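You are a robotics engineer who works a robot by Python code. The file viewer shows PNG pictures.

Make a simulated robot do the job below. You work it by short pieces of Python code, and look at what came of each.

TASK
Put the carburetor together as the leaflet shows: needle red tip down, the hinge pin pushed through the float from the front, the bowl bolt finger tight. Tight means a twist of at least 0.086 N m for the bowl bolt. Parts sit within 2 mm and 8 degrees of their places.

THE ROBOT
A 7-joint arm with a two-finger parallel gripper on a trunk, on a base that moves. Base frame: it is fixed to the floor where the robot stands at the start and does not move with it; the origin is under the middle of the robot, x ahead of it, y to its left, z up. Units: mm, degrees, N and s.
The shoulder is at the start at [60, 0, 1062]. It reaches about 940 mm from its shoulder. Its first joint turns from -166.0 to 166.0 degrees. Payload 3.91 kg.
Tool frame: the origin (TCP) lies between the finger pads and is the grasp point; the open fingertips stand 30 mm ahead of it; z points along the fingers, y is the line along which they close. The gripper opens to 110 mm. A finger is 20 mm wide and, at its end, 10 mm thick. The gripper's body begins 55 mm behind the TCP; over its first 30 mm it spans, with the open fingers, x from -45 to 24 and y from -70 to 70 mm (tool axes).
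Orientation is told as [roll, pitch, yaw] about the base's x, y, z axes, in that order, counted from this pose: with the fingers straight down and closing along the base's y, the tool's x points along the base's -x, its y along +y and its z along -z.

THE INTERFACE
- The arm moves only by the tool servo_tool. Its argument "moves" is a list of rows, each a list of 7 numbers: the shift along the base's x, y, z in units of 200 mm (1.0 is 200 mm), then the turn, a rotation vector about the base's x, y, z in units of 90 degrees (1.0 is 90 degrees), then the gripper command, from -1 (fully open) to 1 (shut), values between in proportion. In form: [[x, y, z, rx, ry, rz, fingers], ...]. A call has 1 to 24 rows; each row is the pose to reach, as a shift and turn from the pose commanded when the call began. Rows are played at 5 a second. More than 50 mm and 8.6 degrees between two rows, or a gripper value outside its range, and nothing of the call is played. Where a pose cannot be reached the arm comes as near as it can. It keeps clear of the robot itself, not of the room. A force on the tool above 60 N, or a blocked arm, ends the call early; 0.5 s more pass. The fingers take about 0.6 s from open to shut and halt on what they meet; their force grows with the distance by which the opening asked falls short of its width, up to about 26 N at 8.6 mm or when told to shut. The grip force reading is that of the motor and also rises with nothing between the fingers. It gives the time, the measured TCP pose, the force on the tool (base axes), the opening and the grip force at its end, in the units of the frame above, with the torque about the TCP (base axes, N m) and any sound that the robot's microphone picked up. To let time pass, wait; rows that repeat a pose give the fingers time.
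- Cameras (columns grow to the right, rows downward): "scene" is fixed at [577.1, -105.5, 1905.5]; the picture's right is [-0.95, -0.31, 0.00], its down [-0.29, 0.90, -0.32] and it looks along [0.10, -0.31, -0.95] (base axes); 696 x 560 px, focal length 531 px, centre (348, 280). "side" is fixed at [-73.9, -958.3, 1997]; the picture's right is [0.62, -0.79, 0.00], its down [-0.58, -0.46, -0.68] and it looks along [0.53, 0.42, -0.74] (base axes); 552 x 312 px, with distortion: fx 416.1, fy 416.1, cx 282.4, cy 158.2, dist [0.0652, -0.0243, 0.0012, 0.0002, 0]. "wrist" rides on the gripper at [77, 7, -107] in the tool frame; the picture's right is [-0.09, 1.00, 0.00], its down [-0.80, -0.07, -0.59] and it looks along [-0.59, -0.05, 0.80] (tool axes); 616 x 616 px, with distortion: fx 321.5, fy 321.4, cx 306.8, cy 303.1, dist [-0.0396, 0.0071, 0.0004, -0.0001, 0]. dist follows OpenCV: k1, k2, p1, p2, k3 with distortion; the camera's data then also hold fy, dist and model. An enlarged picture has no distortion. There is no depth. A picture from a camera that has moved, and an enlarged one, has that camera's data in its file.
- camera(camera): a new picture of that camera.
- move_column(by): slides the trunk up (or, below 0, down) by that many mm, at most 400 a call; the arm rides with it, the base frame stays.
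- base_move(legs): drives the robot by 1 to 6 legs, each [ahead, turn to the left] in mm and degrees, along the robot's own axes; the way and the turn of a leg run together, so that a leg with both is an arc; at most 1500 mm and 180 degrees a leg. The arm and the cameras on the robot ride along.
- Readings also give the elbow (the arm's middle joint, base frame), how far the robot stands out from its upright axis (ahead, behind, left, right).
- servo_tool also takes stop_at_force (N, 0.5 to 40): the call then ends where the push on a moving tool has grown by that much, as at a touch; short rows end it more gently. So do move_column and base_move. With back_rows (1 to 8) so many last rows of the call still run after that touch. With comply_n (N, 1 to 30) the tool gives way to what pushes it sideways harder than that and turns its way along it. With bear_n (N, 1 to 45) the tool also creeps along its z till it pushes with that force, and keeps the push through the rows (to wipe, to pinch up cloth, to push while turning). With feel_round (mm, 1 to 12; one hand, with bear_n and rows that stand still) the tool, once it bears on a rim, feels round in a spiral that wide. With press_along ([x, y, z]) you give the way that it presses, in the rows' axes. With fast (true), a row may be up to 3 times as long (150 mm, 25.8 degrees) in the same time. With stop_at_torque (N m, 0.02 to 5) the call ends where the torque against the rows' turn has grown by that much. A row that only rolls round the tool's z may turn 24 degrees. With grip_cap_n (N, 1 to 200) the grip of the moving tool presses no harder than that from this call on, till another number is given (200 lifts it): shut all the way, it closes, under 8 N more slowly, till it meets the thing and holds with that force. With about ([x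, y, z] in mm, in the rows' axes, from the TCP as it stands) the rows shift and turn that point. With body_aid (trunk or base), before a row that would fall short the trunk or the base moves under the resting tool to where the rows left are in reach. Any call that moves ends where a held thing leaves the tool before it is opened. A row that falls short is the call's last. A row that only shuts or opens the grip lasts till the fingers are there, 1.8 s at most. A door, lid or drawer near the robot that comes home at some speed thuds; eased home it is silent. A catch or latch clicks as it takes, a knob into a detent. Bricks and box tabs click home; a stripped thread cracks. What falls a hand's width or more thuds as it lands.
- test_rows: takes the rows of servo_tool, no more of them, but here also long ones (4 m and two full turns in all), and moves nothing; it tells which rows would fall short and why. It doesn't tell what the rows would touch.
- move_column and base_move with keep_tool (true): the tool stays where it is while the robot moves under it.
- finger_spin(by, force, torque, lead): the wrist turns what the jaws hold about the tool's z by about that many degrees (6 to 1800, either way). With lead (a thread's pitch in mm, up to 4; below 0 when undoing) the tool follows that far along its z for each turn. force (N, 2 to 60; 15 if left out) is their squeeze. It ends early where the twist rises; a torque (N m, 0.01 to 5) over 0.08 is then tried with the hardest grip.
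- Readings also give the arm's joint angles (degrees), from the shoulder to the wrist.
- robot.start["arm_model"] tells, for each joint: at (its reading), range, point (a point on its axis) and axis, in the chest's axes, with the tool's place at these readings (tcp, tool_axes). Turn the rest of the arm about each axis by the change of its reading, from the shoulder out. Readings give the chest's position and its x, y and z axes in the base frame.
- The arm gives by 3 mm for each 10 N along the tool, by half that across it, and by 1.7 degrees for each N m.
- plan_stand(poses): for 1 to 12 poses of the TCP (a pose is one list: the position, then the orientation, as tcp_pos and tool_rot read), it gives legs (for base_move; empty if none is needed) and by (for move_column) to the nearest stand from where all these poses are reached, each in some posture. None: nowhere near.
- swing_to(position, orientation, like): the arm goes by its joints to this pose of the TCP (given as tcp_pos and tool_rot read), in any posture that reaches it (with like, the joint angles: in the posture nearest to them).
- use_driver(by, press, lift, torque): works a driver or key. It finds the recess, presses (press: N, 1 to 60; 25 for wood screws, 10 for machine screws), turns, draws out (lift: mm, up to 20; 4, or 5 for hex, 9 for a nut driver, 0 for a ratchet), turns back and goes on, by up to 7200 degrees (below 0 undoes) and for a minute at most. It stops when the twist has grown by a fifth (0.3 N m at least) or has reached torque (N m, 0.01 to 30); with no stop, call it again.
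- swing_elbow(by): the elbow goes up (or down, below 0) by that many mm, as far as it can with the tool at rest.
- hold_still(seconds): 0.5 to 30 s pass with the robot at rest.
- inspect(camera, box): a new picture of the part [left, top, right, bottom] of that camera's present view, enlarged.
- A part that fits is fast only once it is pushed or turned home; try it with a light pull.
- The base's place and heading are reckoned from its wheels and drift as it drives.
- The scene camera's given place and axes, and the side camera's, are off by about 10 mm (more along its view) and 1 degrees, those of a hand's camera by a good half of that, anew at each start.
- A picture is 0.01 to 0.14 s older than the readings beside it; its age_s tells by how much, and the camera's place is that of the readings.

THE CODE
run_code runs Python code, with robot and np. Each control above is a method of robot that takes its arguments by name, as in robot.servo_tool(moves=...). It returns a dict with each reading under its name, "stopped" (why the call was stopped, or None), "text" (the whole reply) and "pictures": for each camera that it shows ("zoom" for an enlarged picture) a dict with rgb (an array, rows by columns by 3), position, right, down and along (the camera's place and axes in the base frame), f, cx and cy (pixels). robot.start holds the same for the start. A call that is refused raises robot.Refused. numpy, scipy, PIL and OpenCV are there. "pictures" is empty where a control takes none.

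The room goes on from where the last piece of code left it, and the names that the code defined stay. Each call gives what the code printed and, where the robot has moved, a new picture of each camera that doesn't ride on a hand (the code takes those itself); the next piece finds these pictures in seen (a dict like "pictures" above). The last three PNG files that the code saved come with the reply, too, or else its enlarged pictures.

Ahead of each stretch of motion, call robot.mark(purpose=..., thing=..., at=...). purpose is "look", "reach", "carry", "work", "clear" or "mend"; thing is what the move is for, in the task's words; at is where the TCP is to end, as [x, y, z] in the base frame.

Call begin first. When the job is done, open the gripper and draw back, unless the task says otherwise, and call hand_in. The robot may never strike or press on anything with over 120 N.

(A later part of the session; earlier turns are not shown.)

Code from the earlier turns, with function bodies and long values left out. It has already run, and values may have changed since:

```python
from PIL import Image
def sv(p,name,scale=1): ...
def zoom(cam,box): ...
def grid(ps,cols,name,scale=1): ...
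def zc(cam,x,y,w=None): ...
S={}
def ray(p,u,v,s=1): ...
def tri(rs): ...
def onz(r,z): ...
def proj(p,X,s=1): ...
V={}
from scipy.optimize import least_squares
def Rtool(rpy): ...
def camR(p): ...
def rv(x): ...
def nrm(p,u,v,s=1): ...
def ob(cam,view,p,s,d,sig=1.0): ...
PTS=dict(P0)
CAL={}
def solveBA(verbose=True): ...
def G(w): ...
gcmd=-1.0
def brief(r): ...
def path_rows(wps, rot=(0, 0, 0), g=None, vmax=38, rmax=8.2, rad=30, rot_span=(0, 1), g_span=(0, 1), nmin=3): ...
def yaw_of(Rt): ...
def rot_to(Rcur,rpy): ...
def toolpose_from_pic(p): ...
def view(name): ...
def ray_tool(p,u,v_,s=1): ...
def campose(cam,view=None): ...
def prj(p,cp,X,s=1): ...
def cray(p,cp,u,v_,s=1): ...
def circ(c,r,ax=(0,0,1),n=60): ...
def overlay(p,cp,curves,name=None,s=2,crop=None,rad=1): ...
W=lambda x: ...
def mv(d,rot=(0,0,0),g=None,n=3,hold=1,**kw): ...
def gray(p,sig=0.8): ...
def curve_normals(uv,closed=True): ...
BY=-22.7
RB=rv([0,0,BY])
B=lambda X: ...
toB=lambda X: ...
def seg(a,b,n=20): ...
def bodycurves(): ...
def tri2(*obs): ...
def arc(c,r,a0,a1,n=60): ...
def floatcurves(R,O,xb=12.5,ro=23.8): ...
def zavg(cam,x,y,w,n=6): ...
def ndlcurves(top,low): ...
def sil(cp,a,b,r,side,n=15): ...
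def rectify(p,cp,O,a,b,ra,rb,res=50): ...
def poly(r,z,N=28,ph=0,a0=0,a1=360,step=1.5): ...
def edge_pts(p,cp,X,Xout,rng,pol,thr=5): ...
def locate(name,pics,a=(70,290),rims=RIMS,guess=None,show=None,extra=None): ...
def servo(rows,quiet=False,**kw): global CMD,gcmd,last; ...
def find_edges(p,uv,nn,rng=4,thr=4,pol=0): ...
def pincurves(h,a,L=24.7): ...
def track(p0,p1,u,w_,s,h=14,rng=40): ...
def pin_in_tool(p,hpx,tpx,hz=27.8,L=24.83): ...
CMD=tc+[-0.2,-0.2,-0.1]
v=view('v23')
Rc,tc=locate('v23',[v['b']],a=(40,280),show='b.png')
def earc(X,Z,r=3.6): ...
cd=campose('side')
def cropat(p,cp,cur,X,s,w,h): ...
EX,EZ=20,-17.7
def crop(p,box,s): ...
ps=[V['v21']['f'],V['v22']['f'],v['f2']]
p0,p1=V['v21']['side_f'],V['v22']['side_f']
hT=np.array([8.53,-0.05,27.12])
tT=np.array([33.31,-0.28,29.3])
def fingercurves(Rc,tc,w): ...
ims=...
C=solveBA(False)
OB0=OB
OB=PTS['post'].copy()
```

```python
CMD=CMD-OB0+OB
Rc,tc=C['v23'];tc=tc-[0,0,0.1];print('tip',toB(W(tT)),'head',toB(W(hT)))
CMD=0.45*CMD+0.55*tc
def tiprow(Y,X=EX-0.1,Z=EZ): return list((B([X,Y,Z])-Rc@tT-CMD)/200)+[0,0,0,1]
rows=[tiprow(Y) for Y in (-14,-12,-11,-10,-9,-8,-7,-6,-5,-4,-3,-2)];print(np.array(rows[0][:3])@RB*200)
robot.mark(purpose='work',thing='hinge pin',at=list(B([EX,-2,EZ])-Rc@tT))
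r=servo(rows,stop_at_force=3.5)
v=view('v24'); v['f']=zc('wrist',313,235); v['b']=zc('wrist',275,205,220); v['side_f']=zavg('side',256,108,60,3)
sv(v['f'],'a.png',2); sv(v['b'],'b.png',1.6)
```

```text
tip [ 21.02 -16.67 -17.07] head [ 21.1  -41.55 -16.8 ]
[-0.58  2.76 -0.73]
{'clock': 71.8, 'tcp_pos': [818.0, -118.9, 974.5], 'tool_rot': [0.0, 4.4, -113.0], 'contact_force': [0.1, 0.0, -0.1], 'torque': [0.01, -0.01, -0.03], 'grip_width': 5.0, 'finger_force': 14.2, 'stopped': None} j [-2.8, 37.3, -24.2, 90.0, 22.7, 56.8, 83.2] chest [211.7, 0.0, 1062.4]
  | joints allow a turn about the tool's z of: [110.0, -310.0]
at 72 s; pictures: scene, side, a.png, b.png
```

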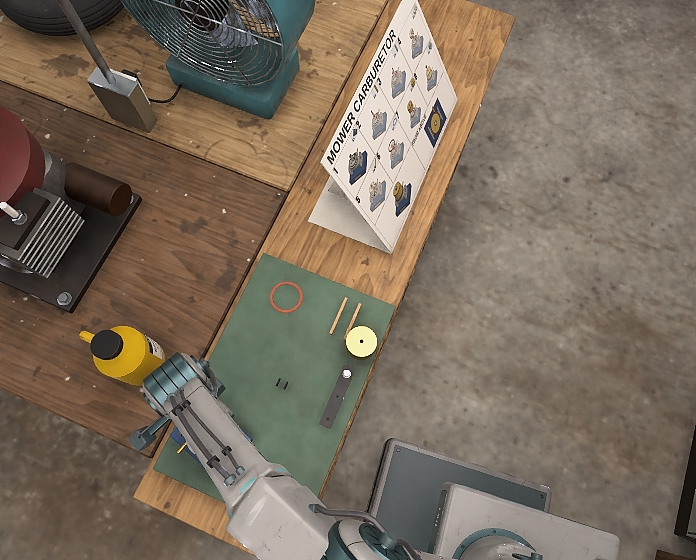

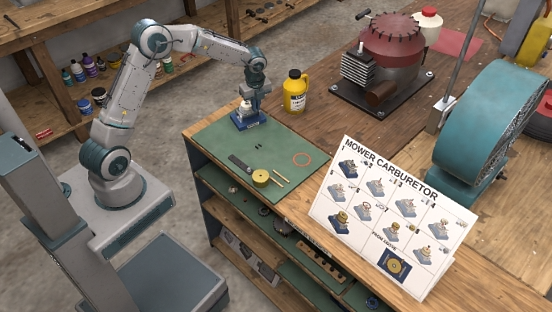

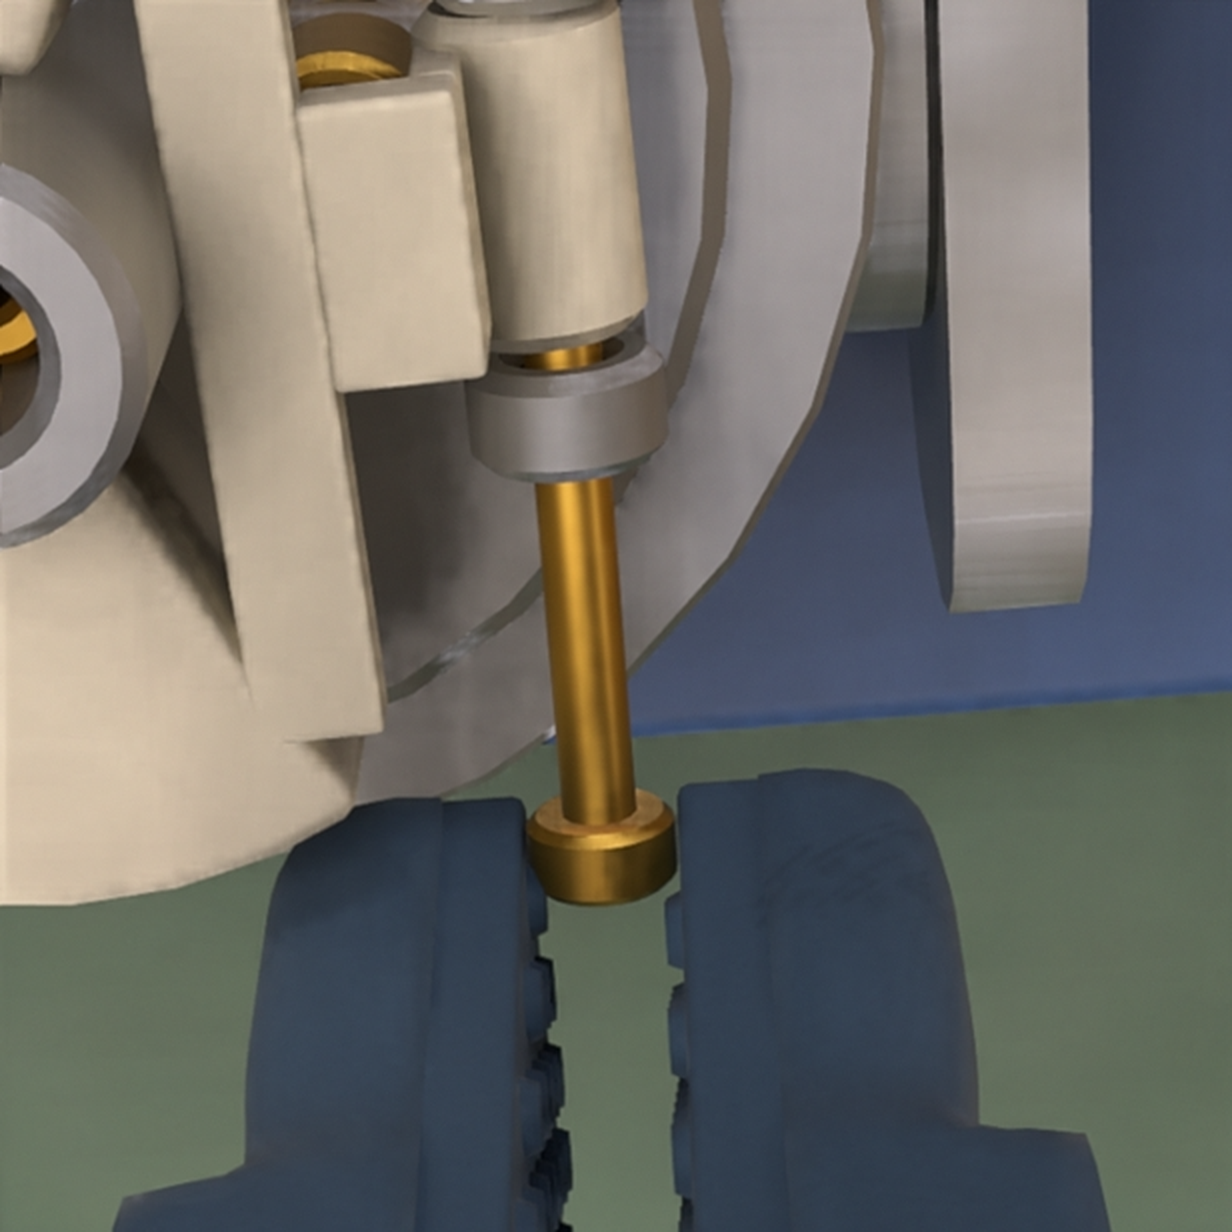

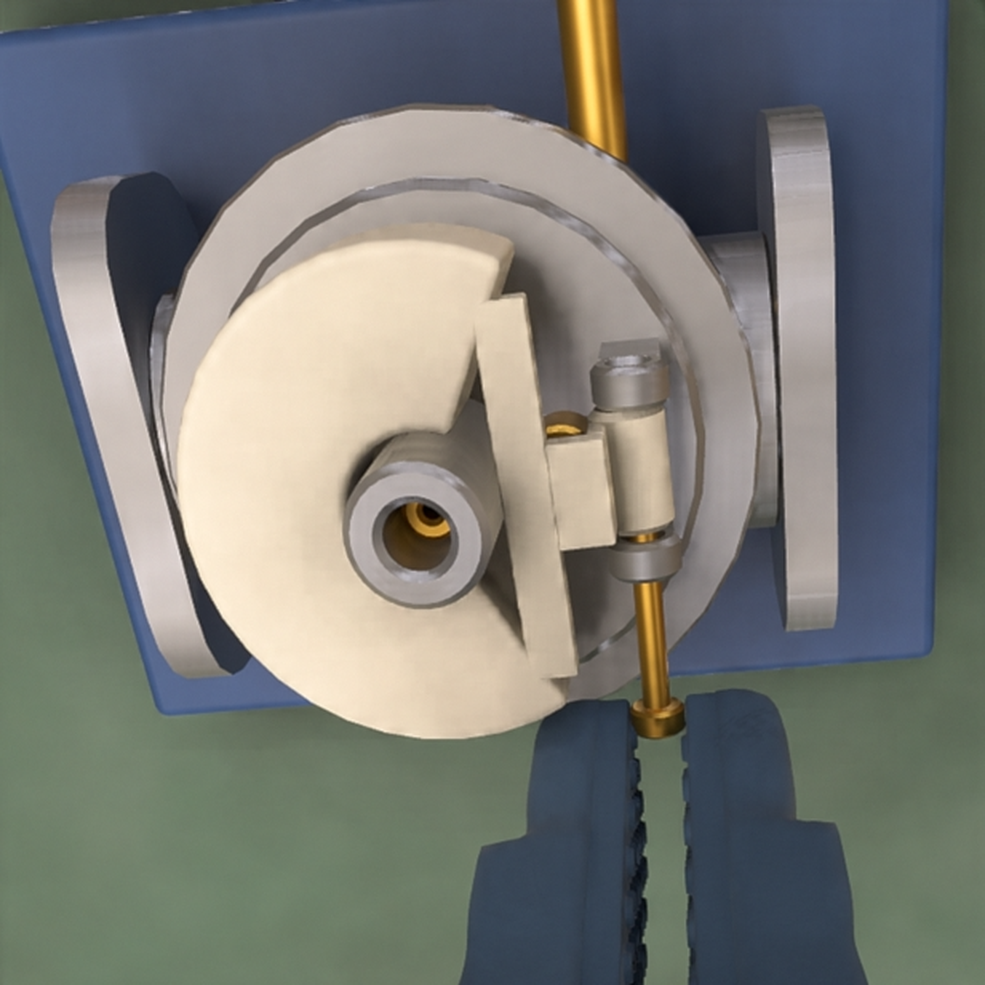

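```python
ob('wrist','v24',v['b'],1.6,{'post':(415,538)},1)
ob('wrist','v24',v['b'],1.6,{'baseFL':(162,712),'baseFR':(930,652)},2.5)
C=solveBA(False);OB0=OB;OB=PTS['post'].copy();CMD=CMD-OB0+OB
Rc,tc=C['v24'];print(tc-CMD,'tip',toB(W(tT)),'head',toB(W(hT)),'finger corner',toB(W([10,-12.5,30])))
Rl,tl=locate('v24',[v['b']],a=(-20,140));print(tl-tc)
r=servo([[0,0,0,0,0,0,G(13)]])
v=view('v25'); v['f']=zc('wrist',313,235); v['b']=zc('wrist',275,205,220); v['side_f']=zavg('side',256,108,60,3)
sv(v['f'],'a.png',2)
```

```text
[-0.33 -0.08 -0.57] tip [ 19.67  -2.23 -18.31] head [ 19.74 -27.11 -18.01] finger corner [  7.3  -25.34 -20.77]
v24 t [ 819.57 -119.58  976.85] corr [ 1.29 -0.08  0.76  0.01 -0.01 -0.01] n 191 med 0.0361554591026406
[0.21 0.3  1.01]
{'clock': 72.4, 'tcp_pos': [818.1, -118.7, 974.4], 'tool_rot': [0.0, 4.5, -112.9], 'contact_force': [0.0, 0.6, 1.1], 'torque': [-0.02, 0.0, -0.03], 'grip_width': 12.9, 'finger_force': 0.1, 'stopped': None} j [-2.8, 37.4, -24.2, 90.0, 22.7, 56.9, 83.2] chest [211.7, 0.0, 1062.4]
  | mean force: [-0.16, 0.05, 0.1]
  | joints allow a turn about the tool's z of: [110.0, -310.0]
at 72 s; pictures: scene, side, a.png
```

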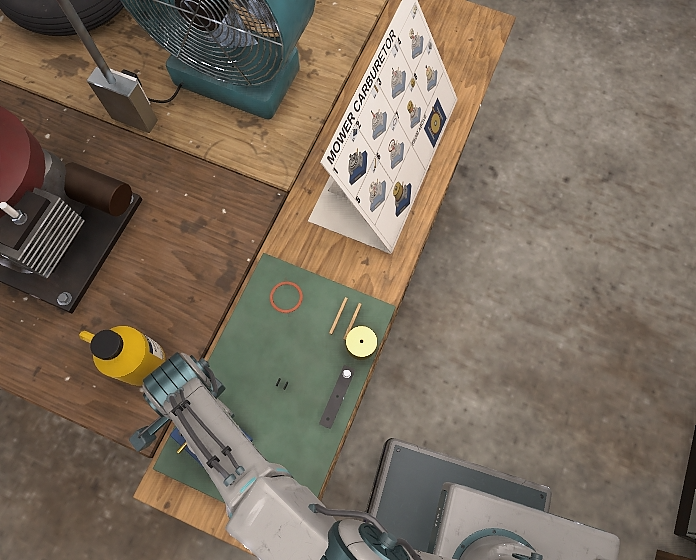

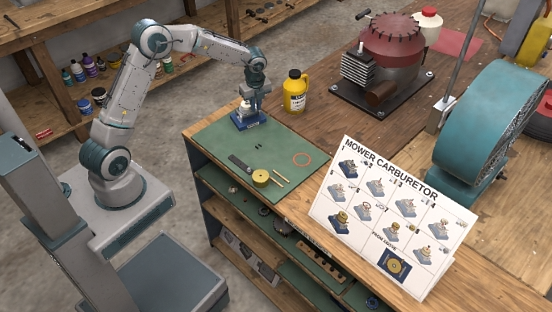

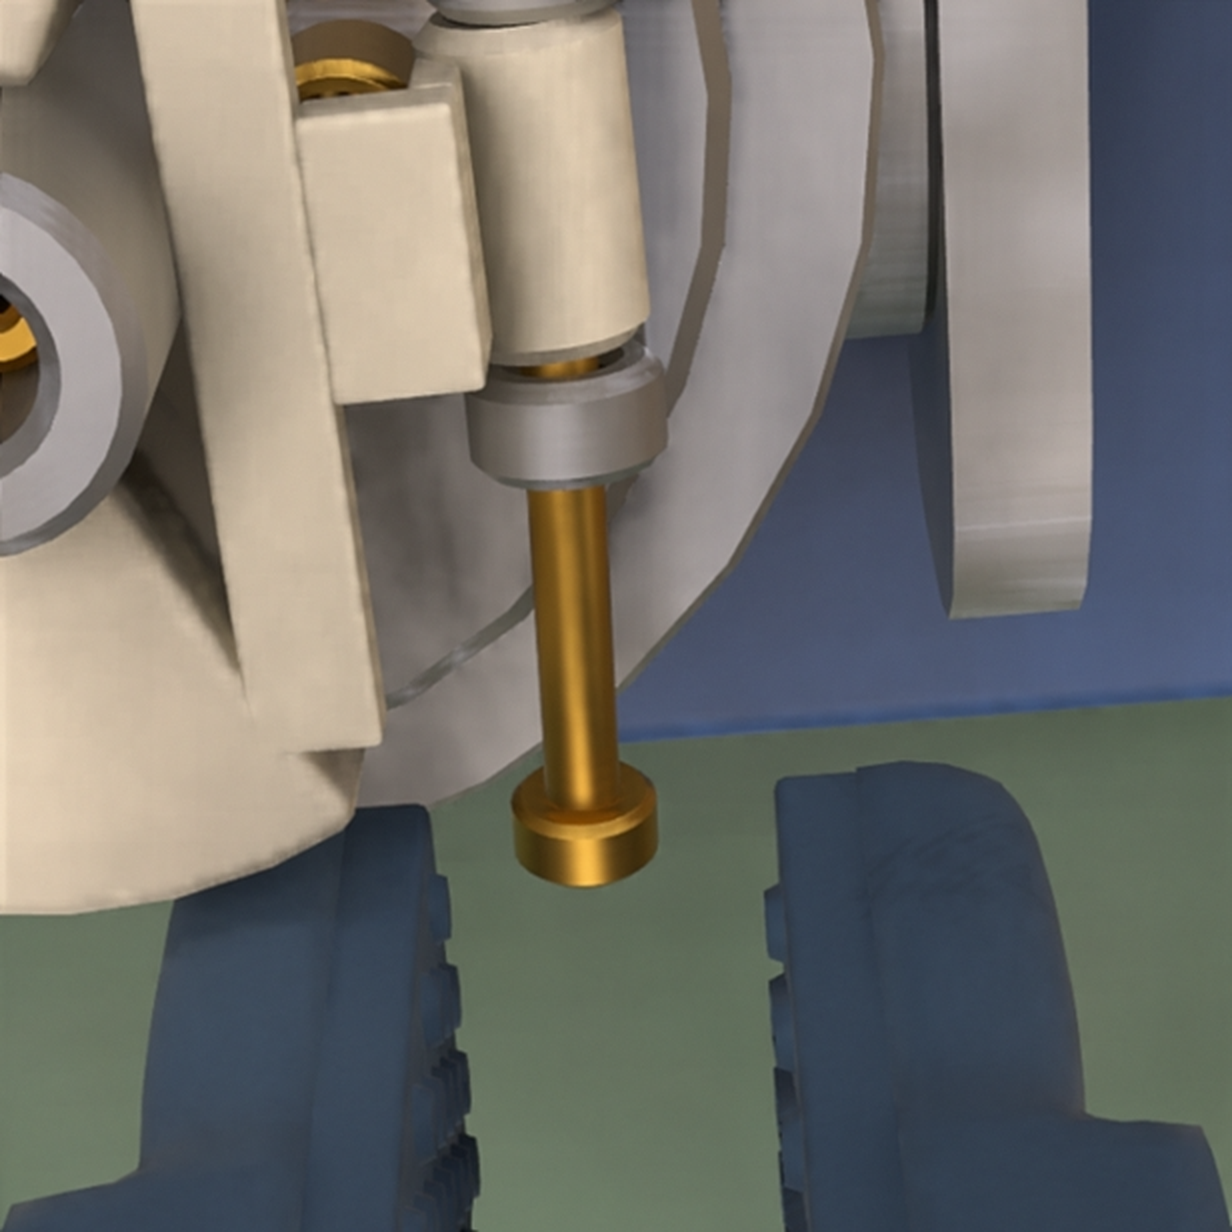

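```python
tc=tc+[0.05,0.15,0.2]; CMD=0.5*CMD+0.5*tc
pf=np.array([10,-11.5,26.5])   # pushing spot on the inner finger's edge
def frow(X,Y,Z): return list((B([X,Y,Z])-Rc@pf-CMD)/200)+[0,0,0,gcmd]
print(toB(W(pf)))
robot.mark(purpose='work',thing='hinge pin',at=list(B([20.4,-13.5,-17.9])-Rc@pf))
rows=[frow(8.4,-29,-18),frow(9,-32.5,-19),frow(14,-33,-20.3),frow(19,-32.5,-20.8),frow(19.8,-31.5,-20.8)]
r=servo(rows)
v=view('v26'); v['f']=zc('wrist',300,225)
sv(v['f'],'a.png',1.5)
```

```text
[  8.28 -25.46 -17.08]
{'clock': 73.7, 'tcp_pos': [828.3, -130.2, 969.9], 'tool_rot': [-0.1, 4.4, -113.0], 'contact_force': [-0.2, -0.1, -0.6], 'torque': [-0.01, -0.01, -0.02], 'grip_width': 12.9, 'finger_force': 0.0, 'stopped': None} j [-1.5, 39.1, -24.0, 87.5, 23.0, 57.7, 82.6] chest [211.9, 0.0, 1062.4]
  | joints allow a turn about the tool's z of: [110.0, -310.0]
at 74 s; pictures: scene, side, a.png
```

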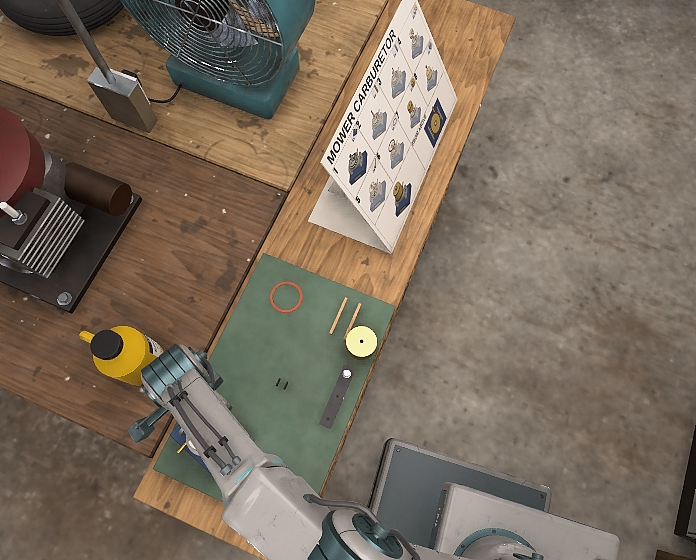

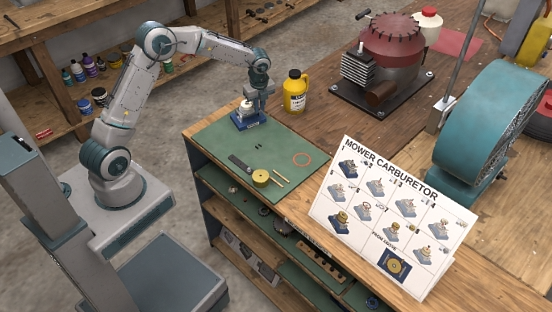

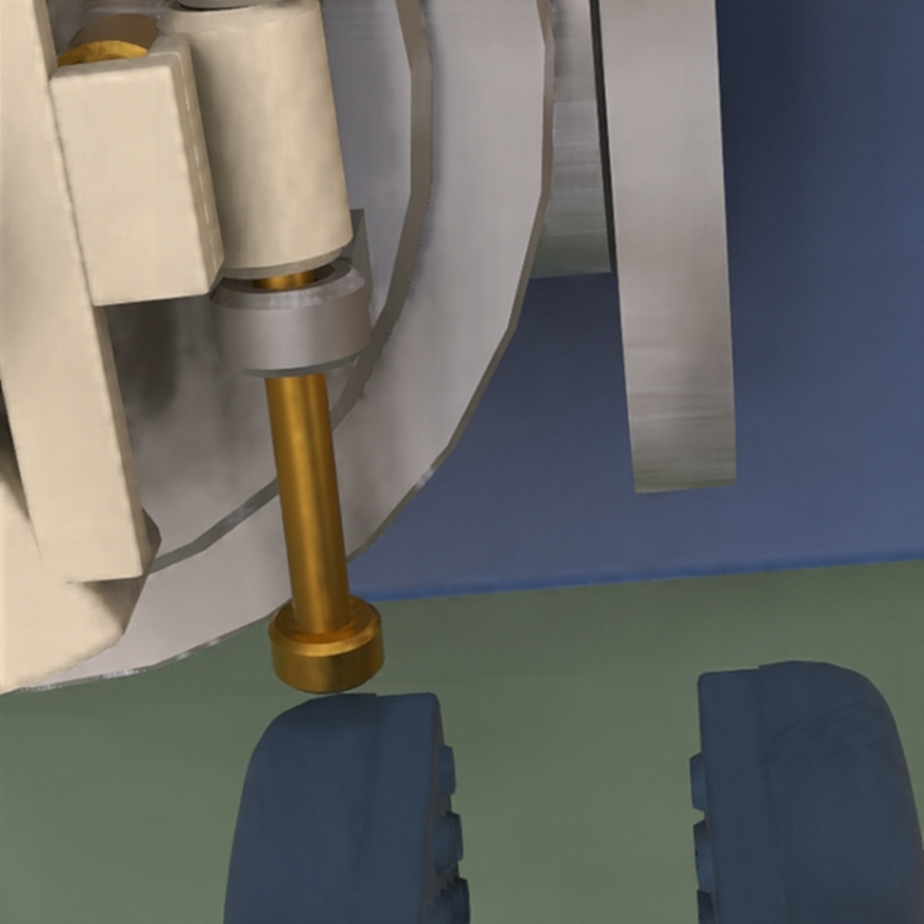

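```python
pts=[(19.4,-29.5,-20.8),(19.5,-27.5,-20.3),(19.6,-25.5,-19.6),(19.7,-23.5,-19.0),(19.8,-21.5,-18.6),(19.9,-20,-18.4),(20,-18.5,-18.2),(20,-17,-18.1),(20.1,-15.7,-18),(20.1,-14.7,-17.9),(20.1,-14,-17.9),(20.1,-13.4,-17.9),(20.1,-12.9,-17.9),(20.1,-12.4,-17.9)]
r=servo([frow(*q) for q in pts],stop_at_force=5)
v=view('v27'); v['f']=zc('wrist',285,215); v['b']=zc('wrist',265,225,220); v['side_f']=zavg('side',256,108,60,2)
sv(v['f'],'a.png',2); sv(v['b'],'b.png',1.6)
```

```text
{'clock': 76.7, 'tcp_pos': [834.1, -113.2, 975.3], 'tool_rot': [0.0, 4.4, -113.0], 'contact_force': [-1.4, -1.6, -0.6], 'torque': [-0.05, 0.05, 0.02], 'grip_width': 13.0, 'finger_force': 0.2, 'stopped': None} j [-3.3, 39.1, -24.0, 86.7, 22.7, 58.3, 84.7] chest [211.5, -0.2, 1062.4]
  | joints allow a turn about the tool's z of: [110.0, -310.0]
at 77 s; pictures: scene, side, a.png, b.png
```

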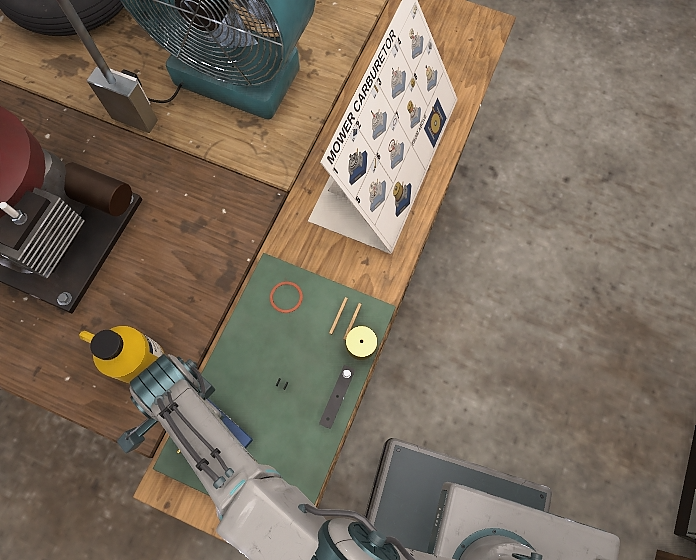

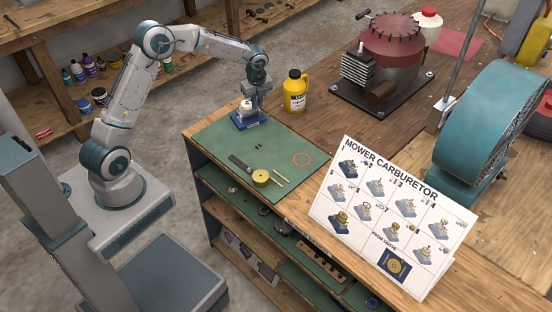

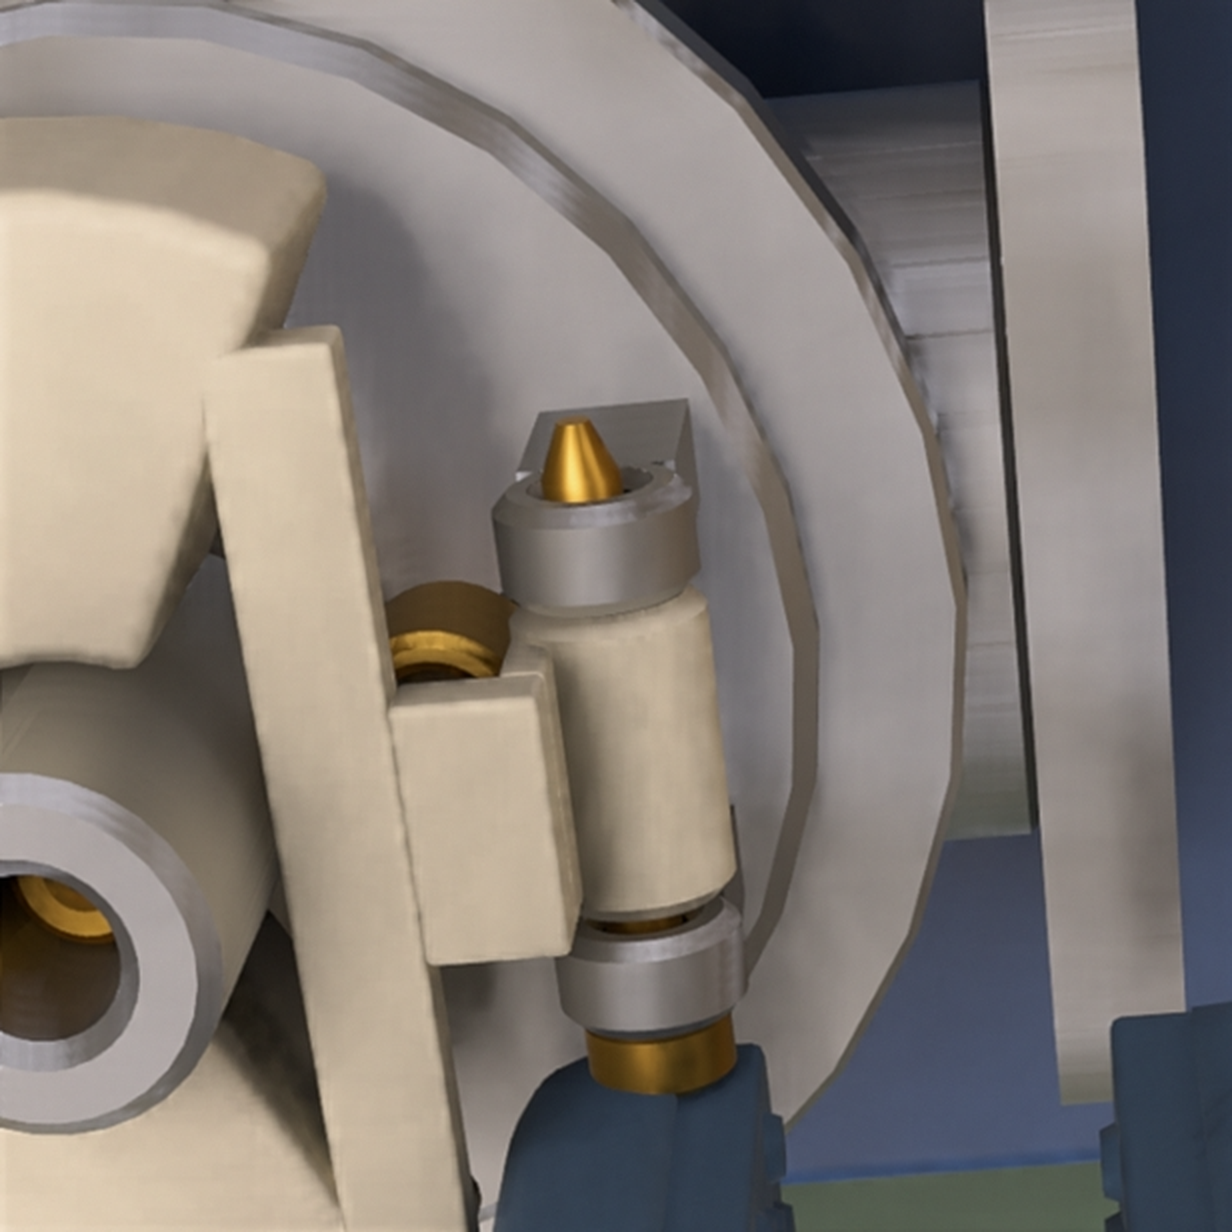

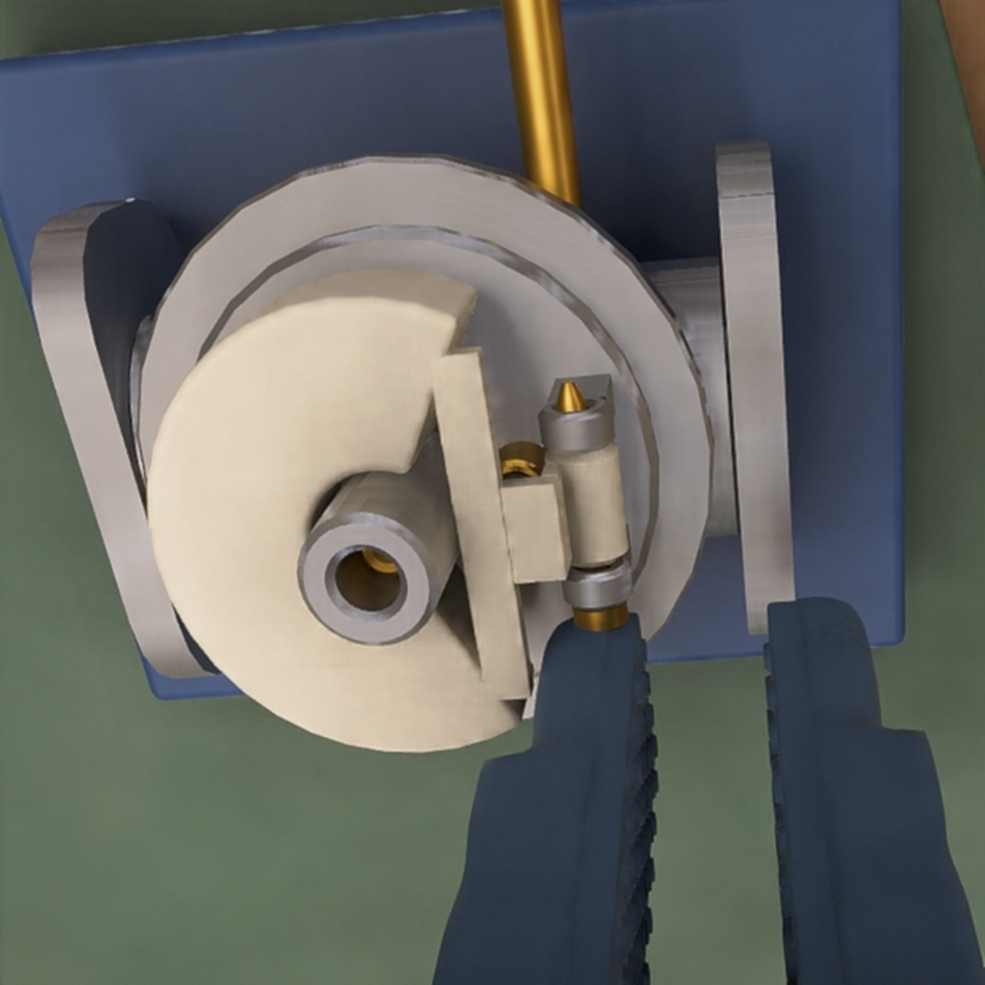

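```python
ob('wrist','v27',v['b'],1.6,{'post':(364,585)},1)
ob('wrist','v27',v['b'],1.6,{'baseFL':(157,697),'baseFR':(902,640)},2.5)
C=solveBA(False);OB0=OB;OB=PTS['post'].copy();CMD=CMD-OB0+OB;MAT=PTS['rkA'][2]-5.1
Rc,tc=C['v27'];print(tc,CMD)
cs=campose('scene');cd=campose('side')
def xz(p,cp,u,w_,s):
    o,d=cray(p,cp,u,w_,s);o=toB(o)*[1,0,1];d=(d@RB)*[1,0,1];return o,d/np.linalg.norm(d)
print('plate top outer edge',tri([xz(V['v1']['body'],campose('wrist','v1'),700,554,2),xz(V['v11']['b'],campose('wrist','v11'),590,355,2)]))
S['sc_g2']=zavg('scene',286,297,56,2);S['side_g2']=zavg('side',302,159,45,2)
def fitcirc(items,x0,rng=(6,3,2,2)):
    # items: (pic, campose, radius index, z, angles, polarity); x = [cx,cy,radii...]
    x=np.array(x0,float)
    for rg in rng:
        D=[]
        for p,cp,ri,z,(a0,a1),pol in items:
            U=arc([0,0,0],1,a0,a1,int((a1-a0)/2)); e,n,ok=edge_pts(p,cp,np.r_[x[:2],z]+x[2+ri]*U,U,rg,pol); D.append((p,cp,ri,z,U[ok],e[ok],n[ok]))
        f=lambda x:np.concatenate([((prj(p,cp,np.r_[x[:2],z]+x[2+ri]*U)-e)*n).sum(1) for p,cp,ri,z,U,e,n in D])
        s=least_squares(f,x,loss='cauchy',f_scale=0.7);x=s.x
    return x,np.median(abs(s.fun))
def redness(p):
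    q=dict(p);q.pop('_g',None);a=np.asarray(p['rgb'],float);q['rgb']=np.repeat((a[...,0]-a[...,1])[...,None],3,2);return q
for p,cp in[(S['sc_g2'],cs),(S['side_g2'],cd),(V['v1']['gask'],campose('wrist','v1'))]:
    q=redness(p);print(fitcirc([(q,cp,0,MAT+1,(0,360),-1),(q,cp,1,MAT+1,(0,360),1)],[776,-373.5,31.5,27.3],(12,5,3,3)))
print(MAT,PTS['bowl'])
for p,cp in[(S['sc_gask'],cs),(V['v1']['bowl'],campose('wrist','v1'))]:
    print('bowl',fitcirc([(p,cp,0,PTS['bowl'][2]-1.5,(190,350),0)],[604.3,-323.8,31]))
sv(S['side_g2'],'a.png',2.2)
```

```text
[ 834.29 -113.14  975.4 ] [ 835.25 -112.21  975.34]
plate top outer edge (array([-42.16,   0.  , -36.82]), [np.float64(2.842170943040401e-14), np.float64(4.618527782440651e-14)])
(array([ 776.  , -373.29,   32.5 ,   27.44]), np.float64(0.24793297321324392))
(array([ 775.88, -373.08,   32.64,   27.33]), np.float64(0.3240300078476682))
(array([ 776.2 , -373.83,   32.67,   27.29]), np.float64(0.4059544418141588))
871.4858527680339 [ 604.24 -323.73  905.47]
bowl (array([ 604.35, -323.97,   29.16]), np.float64(0.1355938056207393))
bowl (array([ 604.64, -324.96,   29.27]), np.float64(0.193716305688021))
at 77 s; pictures: a.png
```

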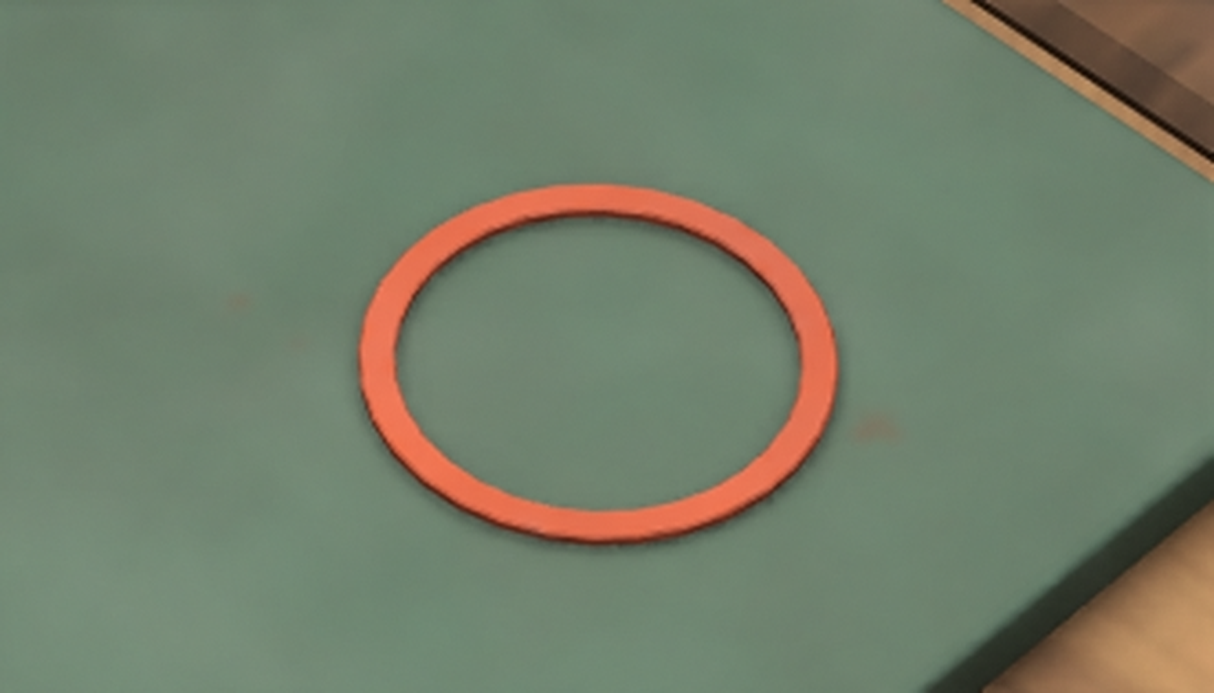

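```python
CMD=0.6*CMD+0.4*(tc+RB@[0,0.3,0])
GK=np.array([776.0,-373.3,MAT])
tgt=GK+[0,0,31+5]
robot.mark(purpose='reach',thing='gasket',at=list(GK+[0,0,31]))
rows=path_rows([RB@[0,-14,2],RB@[4,-50,10],tgt+[0,0,32]-CMD,tgt-CMD],rot_to(Rc,[0,0,BY-90]),G(78),rad=25,vmax=32,rot_span=(0.2,0.8),g_span=(0.3,0.75));print(len(rows))
r=servo(rows+[rows[-1]])
v=view('v28'); v['f']=zc('wrist',313,255,210); v['side_f']=zavg('side',302,157,60,2)
S['sc_body4']=zavg('scene',202,436,44,2);S['side_body4']=zavg('side',249,106,45,2)
sv(v['f'],'a.png',1.6); grid([v['side_f'],S['side_body4']],1,'b.png',2)
```

```text
13
{'clock': 80.0, 'tcp_pos': [776.6, -371.5, 906.1], 'tool_rot': [0.2, 0.3, -112.8], 'contact_force': [0.1, 0.4, 0.4], 'torque': [-0.02, 0.04, -0.02], 'grip_width': 78.5, 'finger_force': 0.0, 'stopped': None} j [22.4, 52.3, -24.4, 74.3, 23.1, 58.1, 62.1] chest [211.6, 0.0, 1062.4]
  | joints allow a turn about the tool's z of: [130.0, -280.0]
at 80 s; pictures: scene, side, a.png, b.png
```

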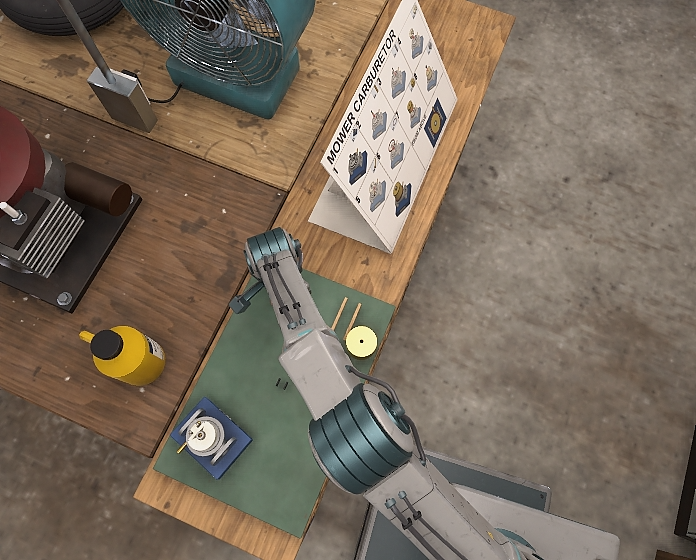

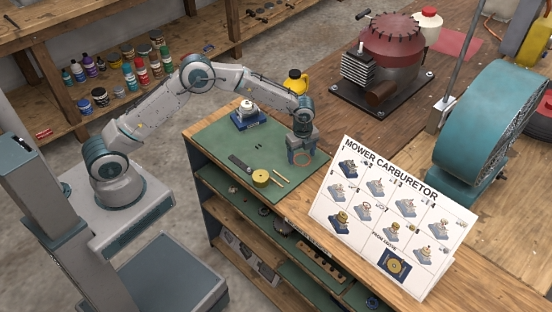

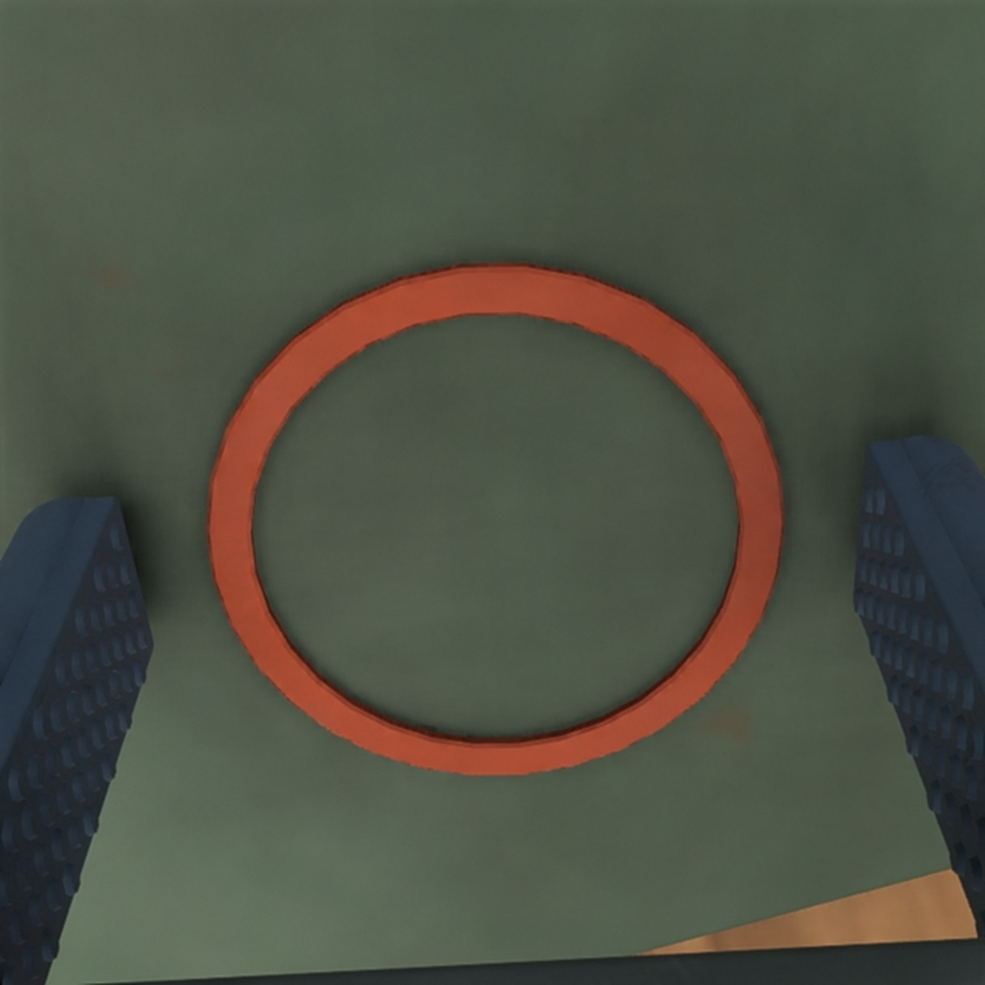

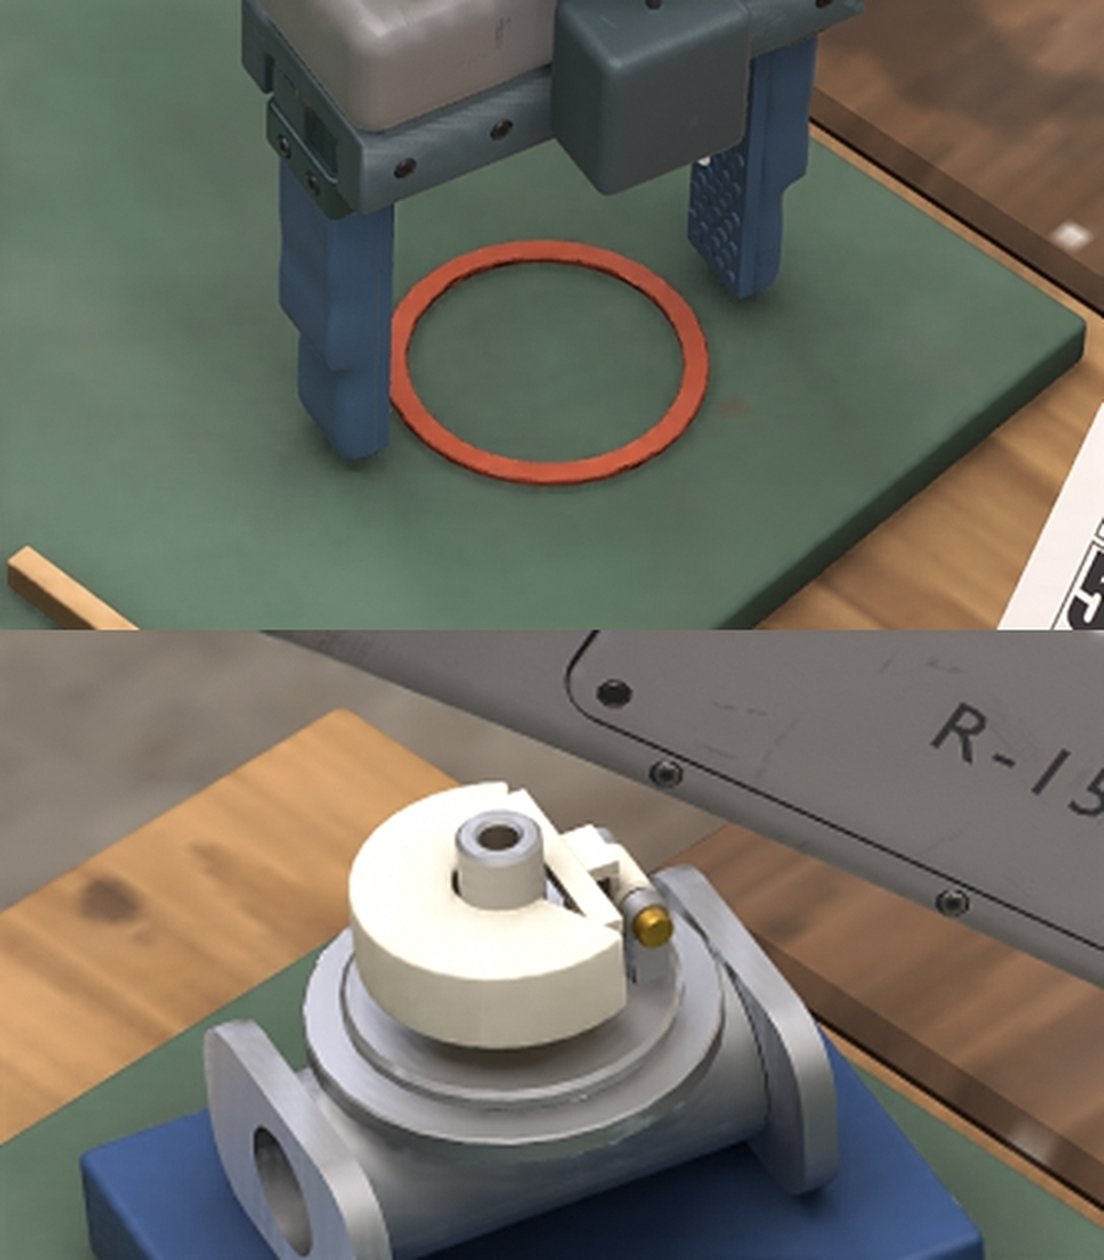

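```python
def fitring(p,x0,free_tilt=False,a=((0,360),),th=1.5,rng=(14,6,3,3)):
    # ring pose in the tool frame: centre of its top face, tilt about x and y
    q=redness(p);cp=CAL['HE'];x=np.array(x0,float)
    def pts(x,U,r,outer):
        Rr=rv([x[3],x[4],0]);X=x[:3]+(r*U)@Rr.T
        facing=(((cp[1]-X)*U).sum(1)>0)==outer
        return X+np.outer(facing*th,Rr[:,2])
    for rg in rng:
        D=[]
        for r_,outer in((32.4,True),(27.5,False)):
            U=np.concatenate([arc([0,0,0],1,a0,a1,int((a1-a0)/1.5)) for a0,a1 in a]); e,n,ok=edge_pts(q,cp,pts(x,U,r_,outer),U,rg,-1 if outer else 1);D.append((U[ok],r_,outer,e[ok],n[ok]))
        f=lambda y:np.r_[np.concatenate([((prj(q,cp,pts(y,U,r_,o))-e)*n).sum(1) for U,r_,o,e,n in D]),(y[3:]-x0[3:])*(0.01 if free_tilt else 300)]
        s=least_squares(f,x,loss='soft_l1',f_scale=0.7);x=s.x
    return x,np.median(abs(s.fun))
Rc,tc=toolpose_from_pic(v['full']); nz=Rc.T@[0,0,-1]; tilt=np.degrees([-nz[1],nz[0]])
x,e=fitring(v['f'],np.r_[0,0,33,tilt]);print(x,e,fitring(v['f'],np.r_[0,0,33,tilt],True))
d=Rc@[x[0],x[1],0]*0.6
rot=rot_to(Rc,[0,0,BY-90])*0.7
robot.mark(purpose='reach',thing='gasket',at=list(GK+[0,0,31]))
gap=x[2]+1.5-30.9;print('gap',gap)
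rows=[[d[0]/200,d[1]/200,-z/200]+list(rot/90)+[G(72)] for z in (gap-2,gap-1,gap-0.2,gap+0.5,gap+1.2,gap+1.9,gap+2.6)]
r=servo(rows,stop_at_force=2.5)
v=view('v29'); v['f']=zc('wrist',313,255,210)
Rc,tc=toolpose_from_pic(v['full']); nz=Rc.T@[0,0,-1]; tilt=np.degrees([-nz[1],nz[0]])
print(fitring(v['f'],np.r_[0,0,29.5,tilt]))
```

```text
[-2.58  0.12 34.    0.13 -0.24] 0.5111000009904973 (array([-2.61,  0.12, 34.06,  0.1 , -0.34]), np.float64(0.49125517321425205))
gap 4.600074408586501
{'clock': 81.6, 'tcp_pos': [775.6, -374.8, 901.9], 'tool_rot': [0.0, 0.0, -112.8], 'contact_force': [0.3, 0.2, 1.6], 'torque': [-0.01, -0.08, -0.01], 'grip_width': 71.9, 'finger_force': 0.1, 'stopped': None} j [22.5, 53.0, -24.5, 73.8, 22.9, 58.0, 62.2] chest [211.4, 0.1, 1062.5]
  | joints allow a turn about the tool's z of: [130.0, -280.0]
(array([ 0.18, -0.09, 29.43, -0.17,  0.06]), np.float64(0.5060213163708864))
at 82 s; pictures: scene, side, 256_zoom.png
```

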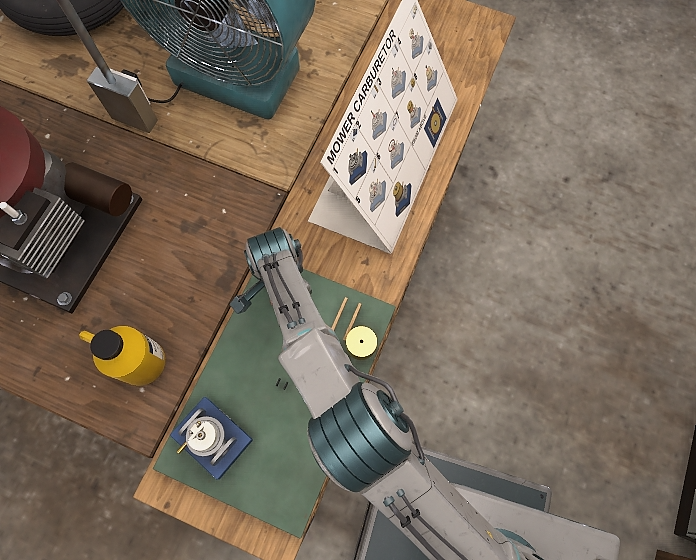

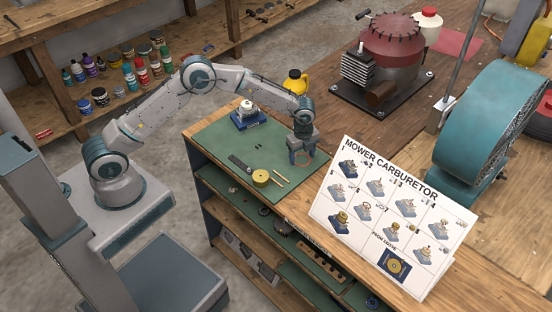

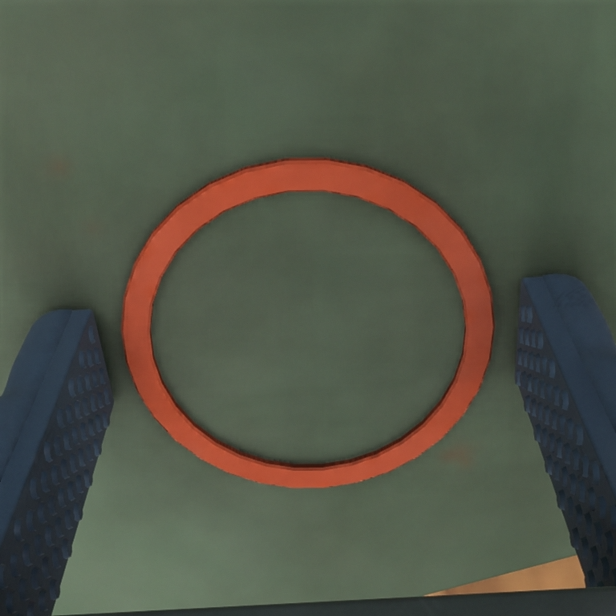

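```python
r=servo([[0,0,0,0,0,0,1]],grip_cap_n=8)
v=view('v30'); v['f']=zc('wrist',313,255,210); v['side_f']=zavg('side',302,157,45,2)
print(fitring(v['f'],np.r_[0,0,29.5,tilt],True,a=((-70,70),(110,250))))
grid([zc('wrist',245,265,60),zc('wrist',380,255,60)],2,'a.png'); sv(v['side_f'],'b.png',2)
```

```text
{'clock': 82.6, 'tcp_pos': [775.1, -374.5, 901.8], 'tool_rot': [0.1, 0.0, -112.8], 'contact_force': [-0.3, -0.7, 2.2], 'torque': [0.01, 0.03, -0.02], 'grip_width': 63.5, 'finger_force': 7.2, 'stopped': None} j [22.5, 52.9, -24.5, 74.2, 23.0, 57.8, 62.1] chest [211.5, 0.0, 1062.4]
  | mean force: [-0.13, 0.18, 3.4]
  | joints allow a turn about the tool's z of: [130.0, -280.0]
(array([-0.49,  0.01, 28.85, -0.47,  0.01]), np.float64(0.43796250834045297))
at 83 s; pictures: scene, side, a.png, b.png
```

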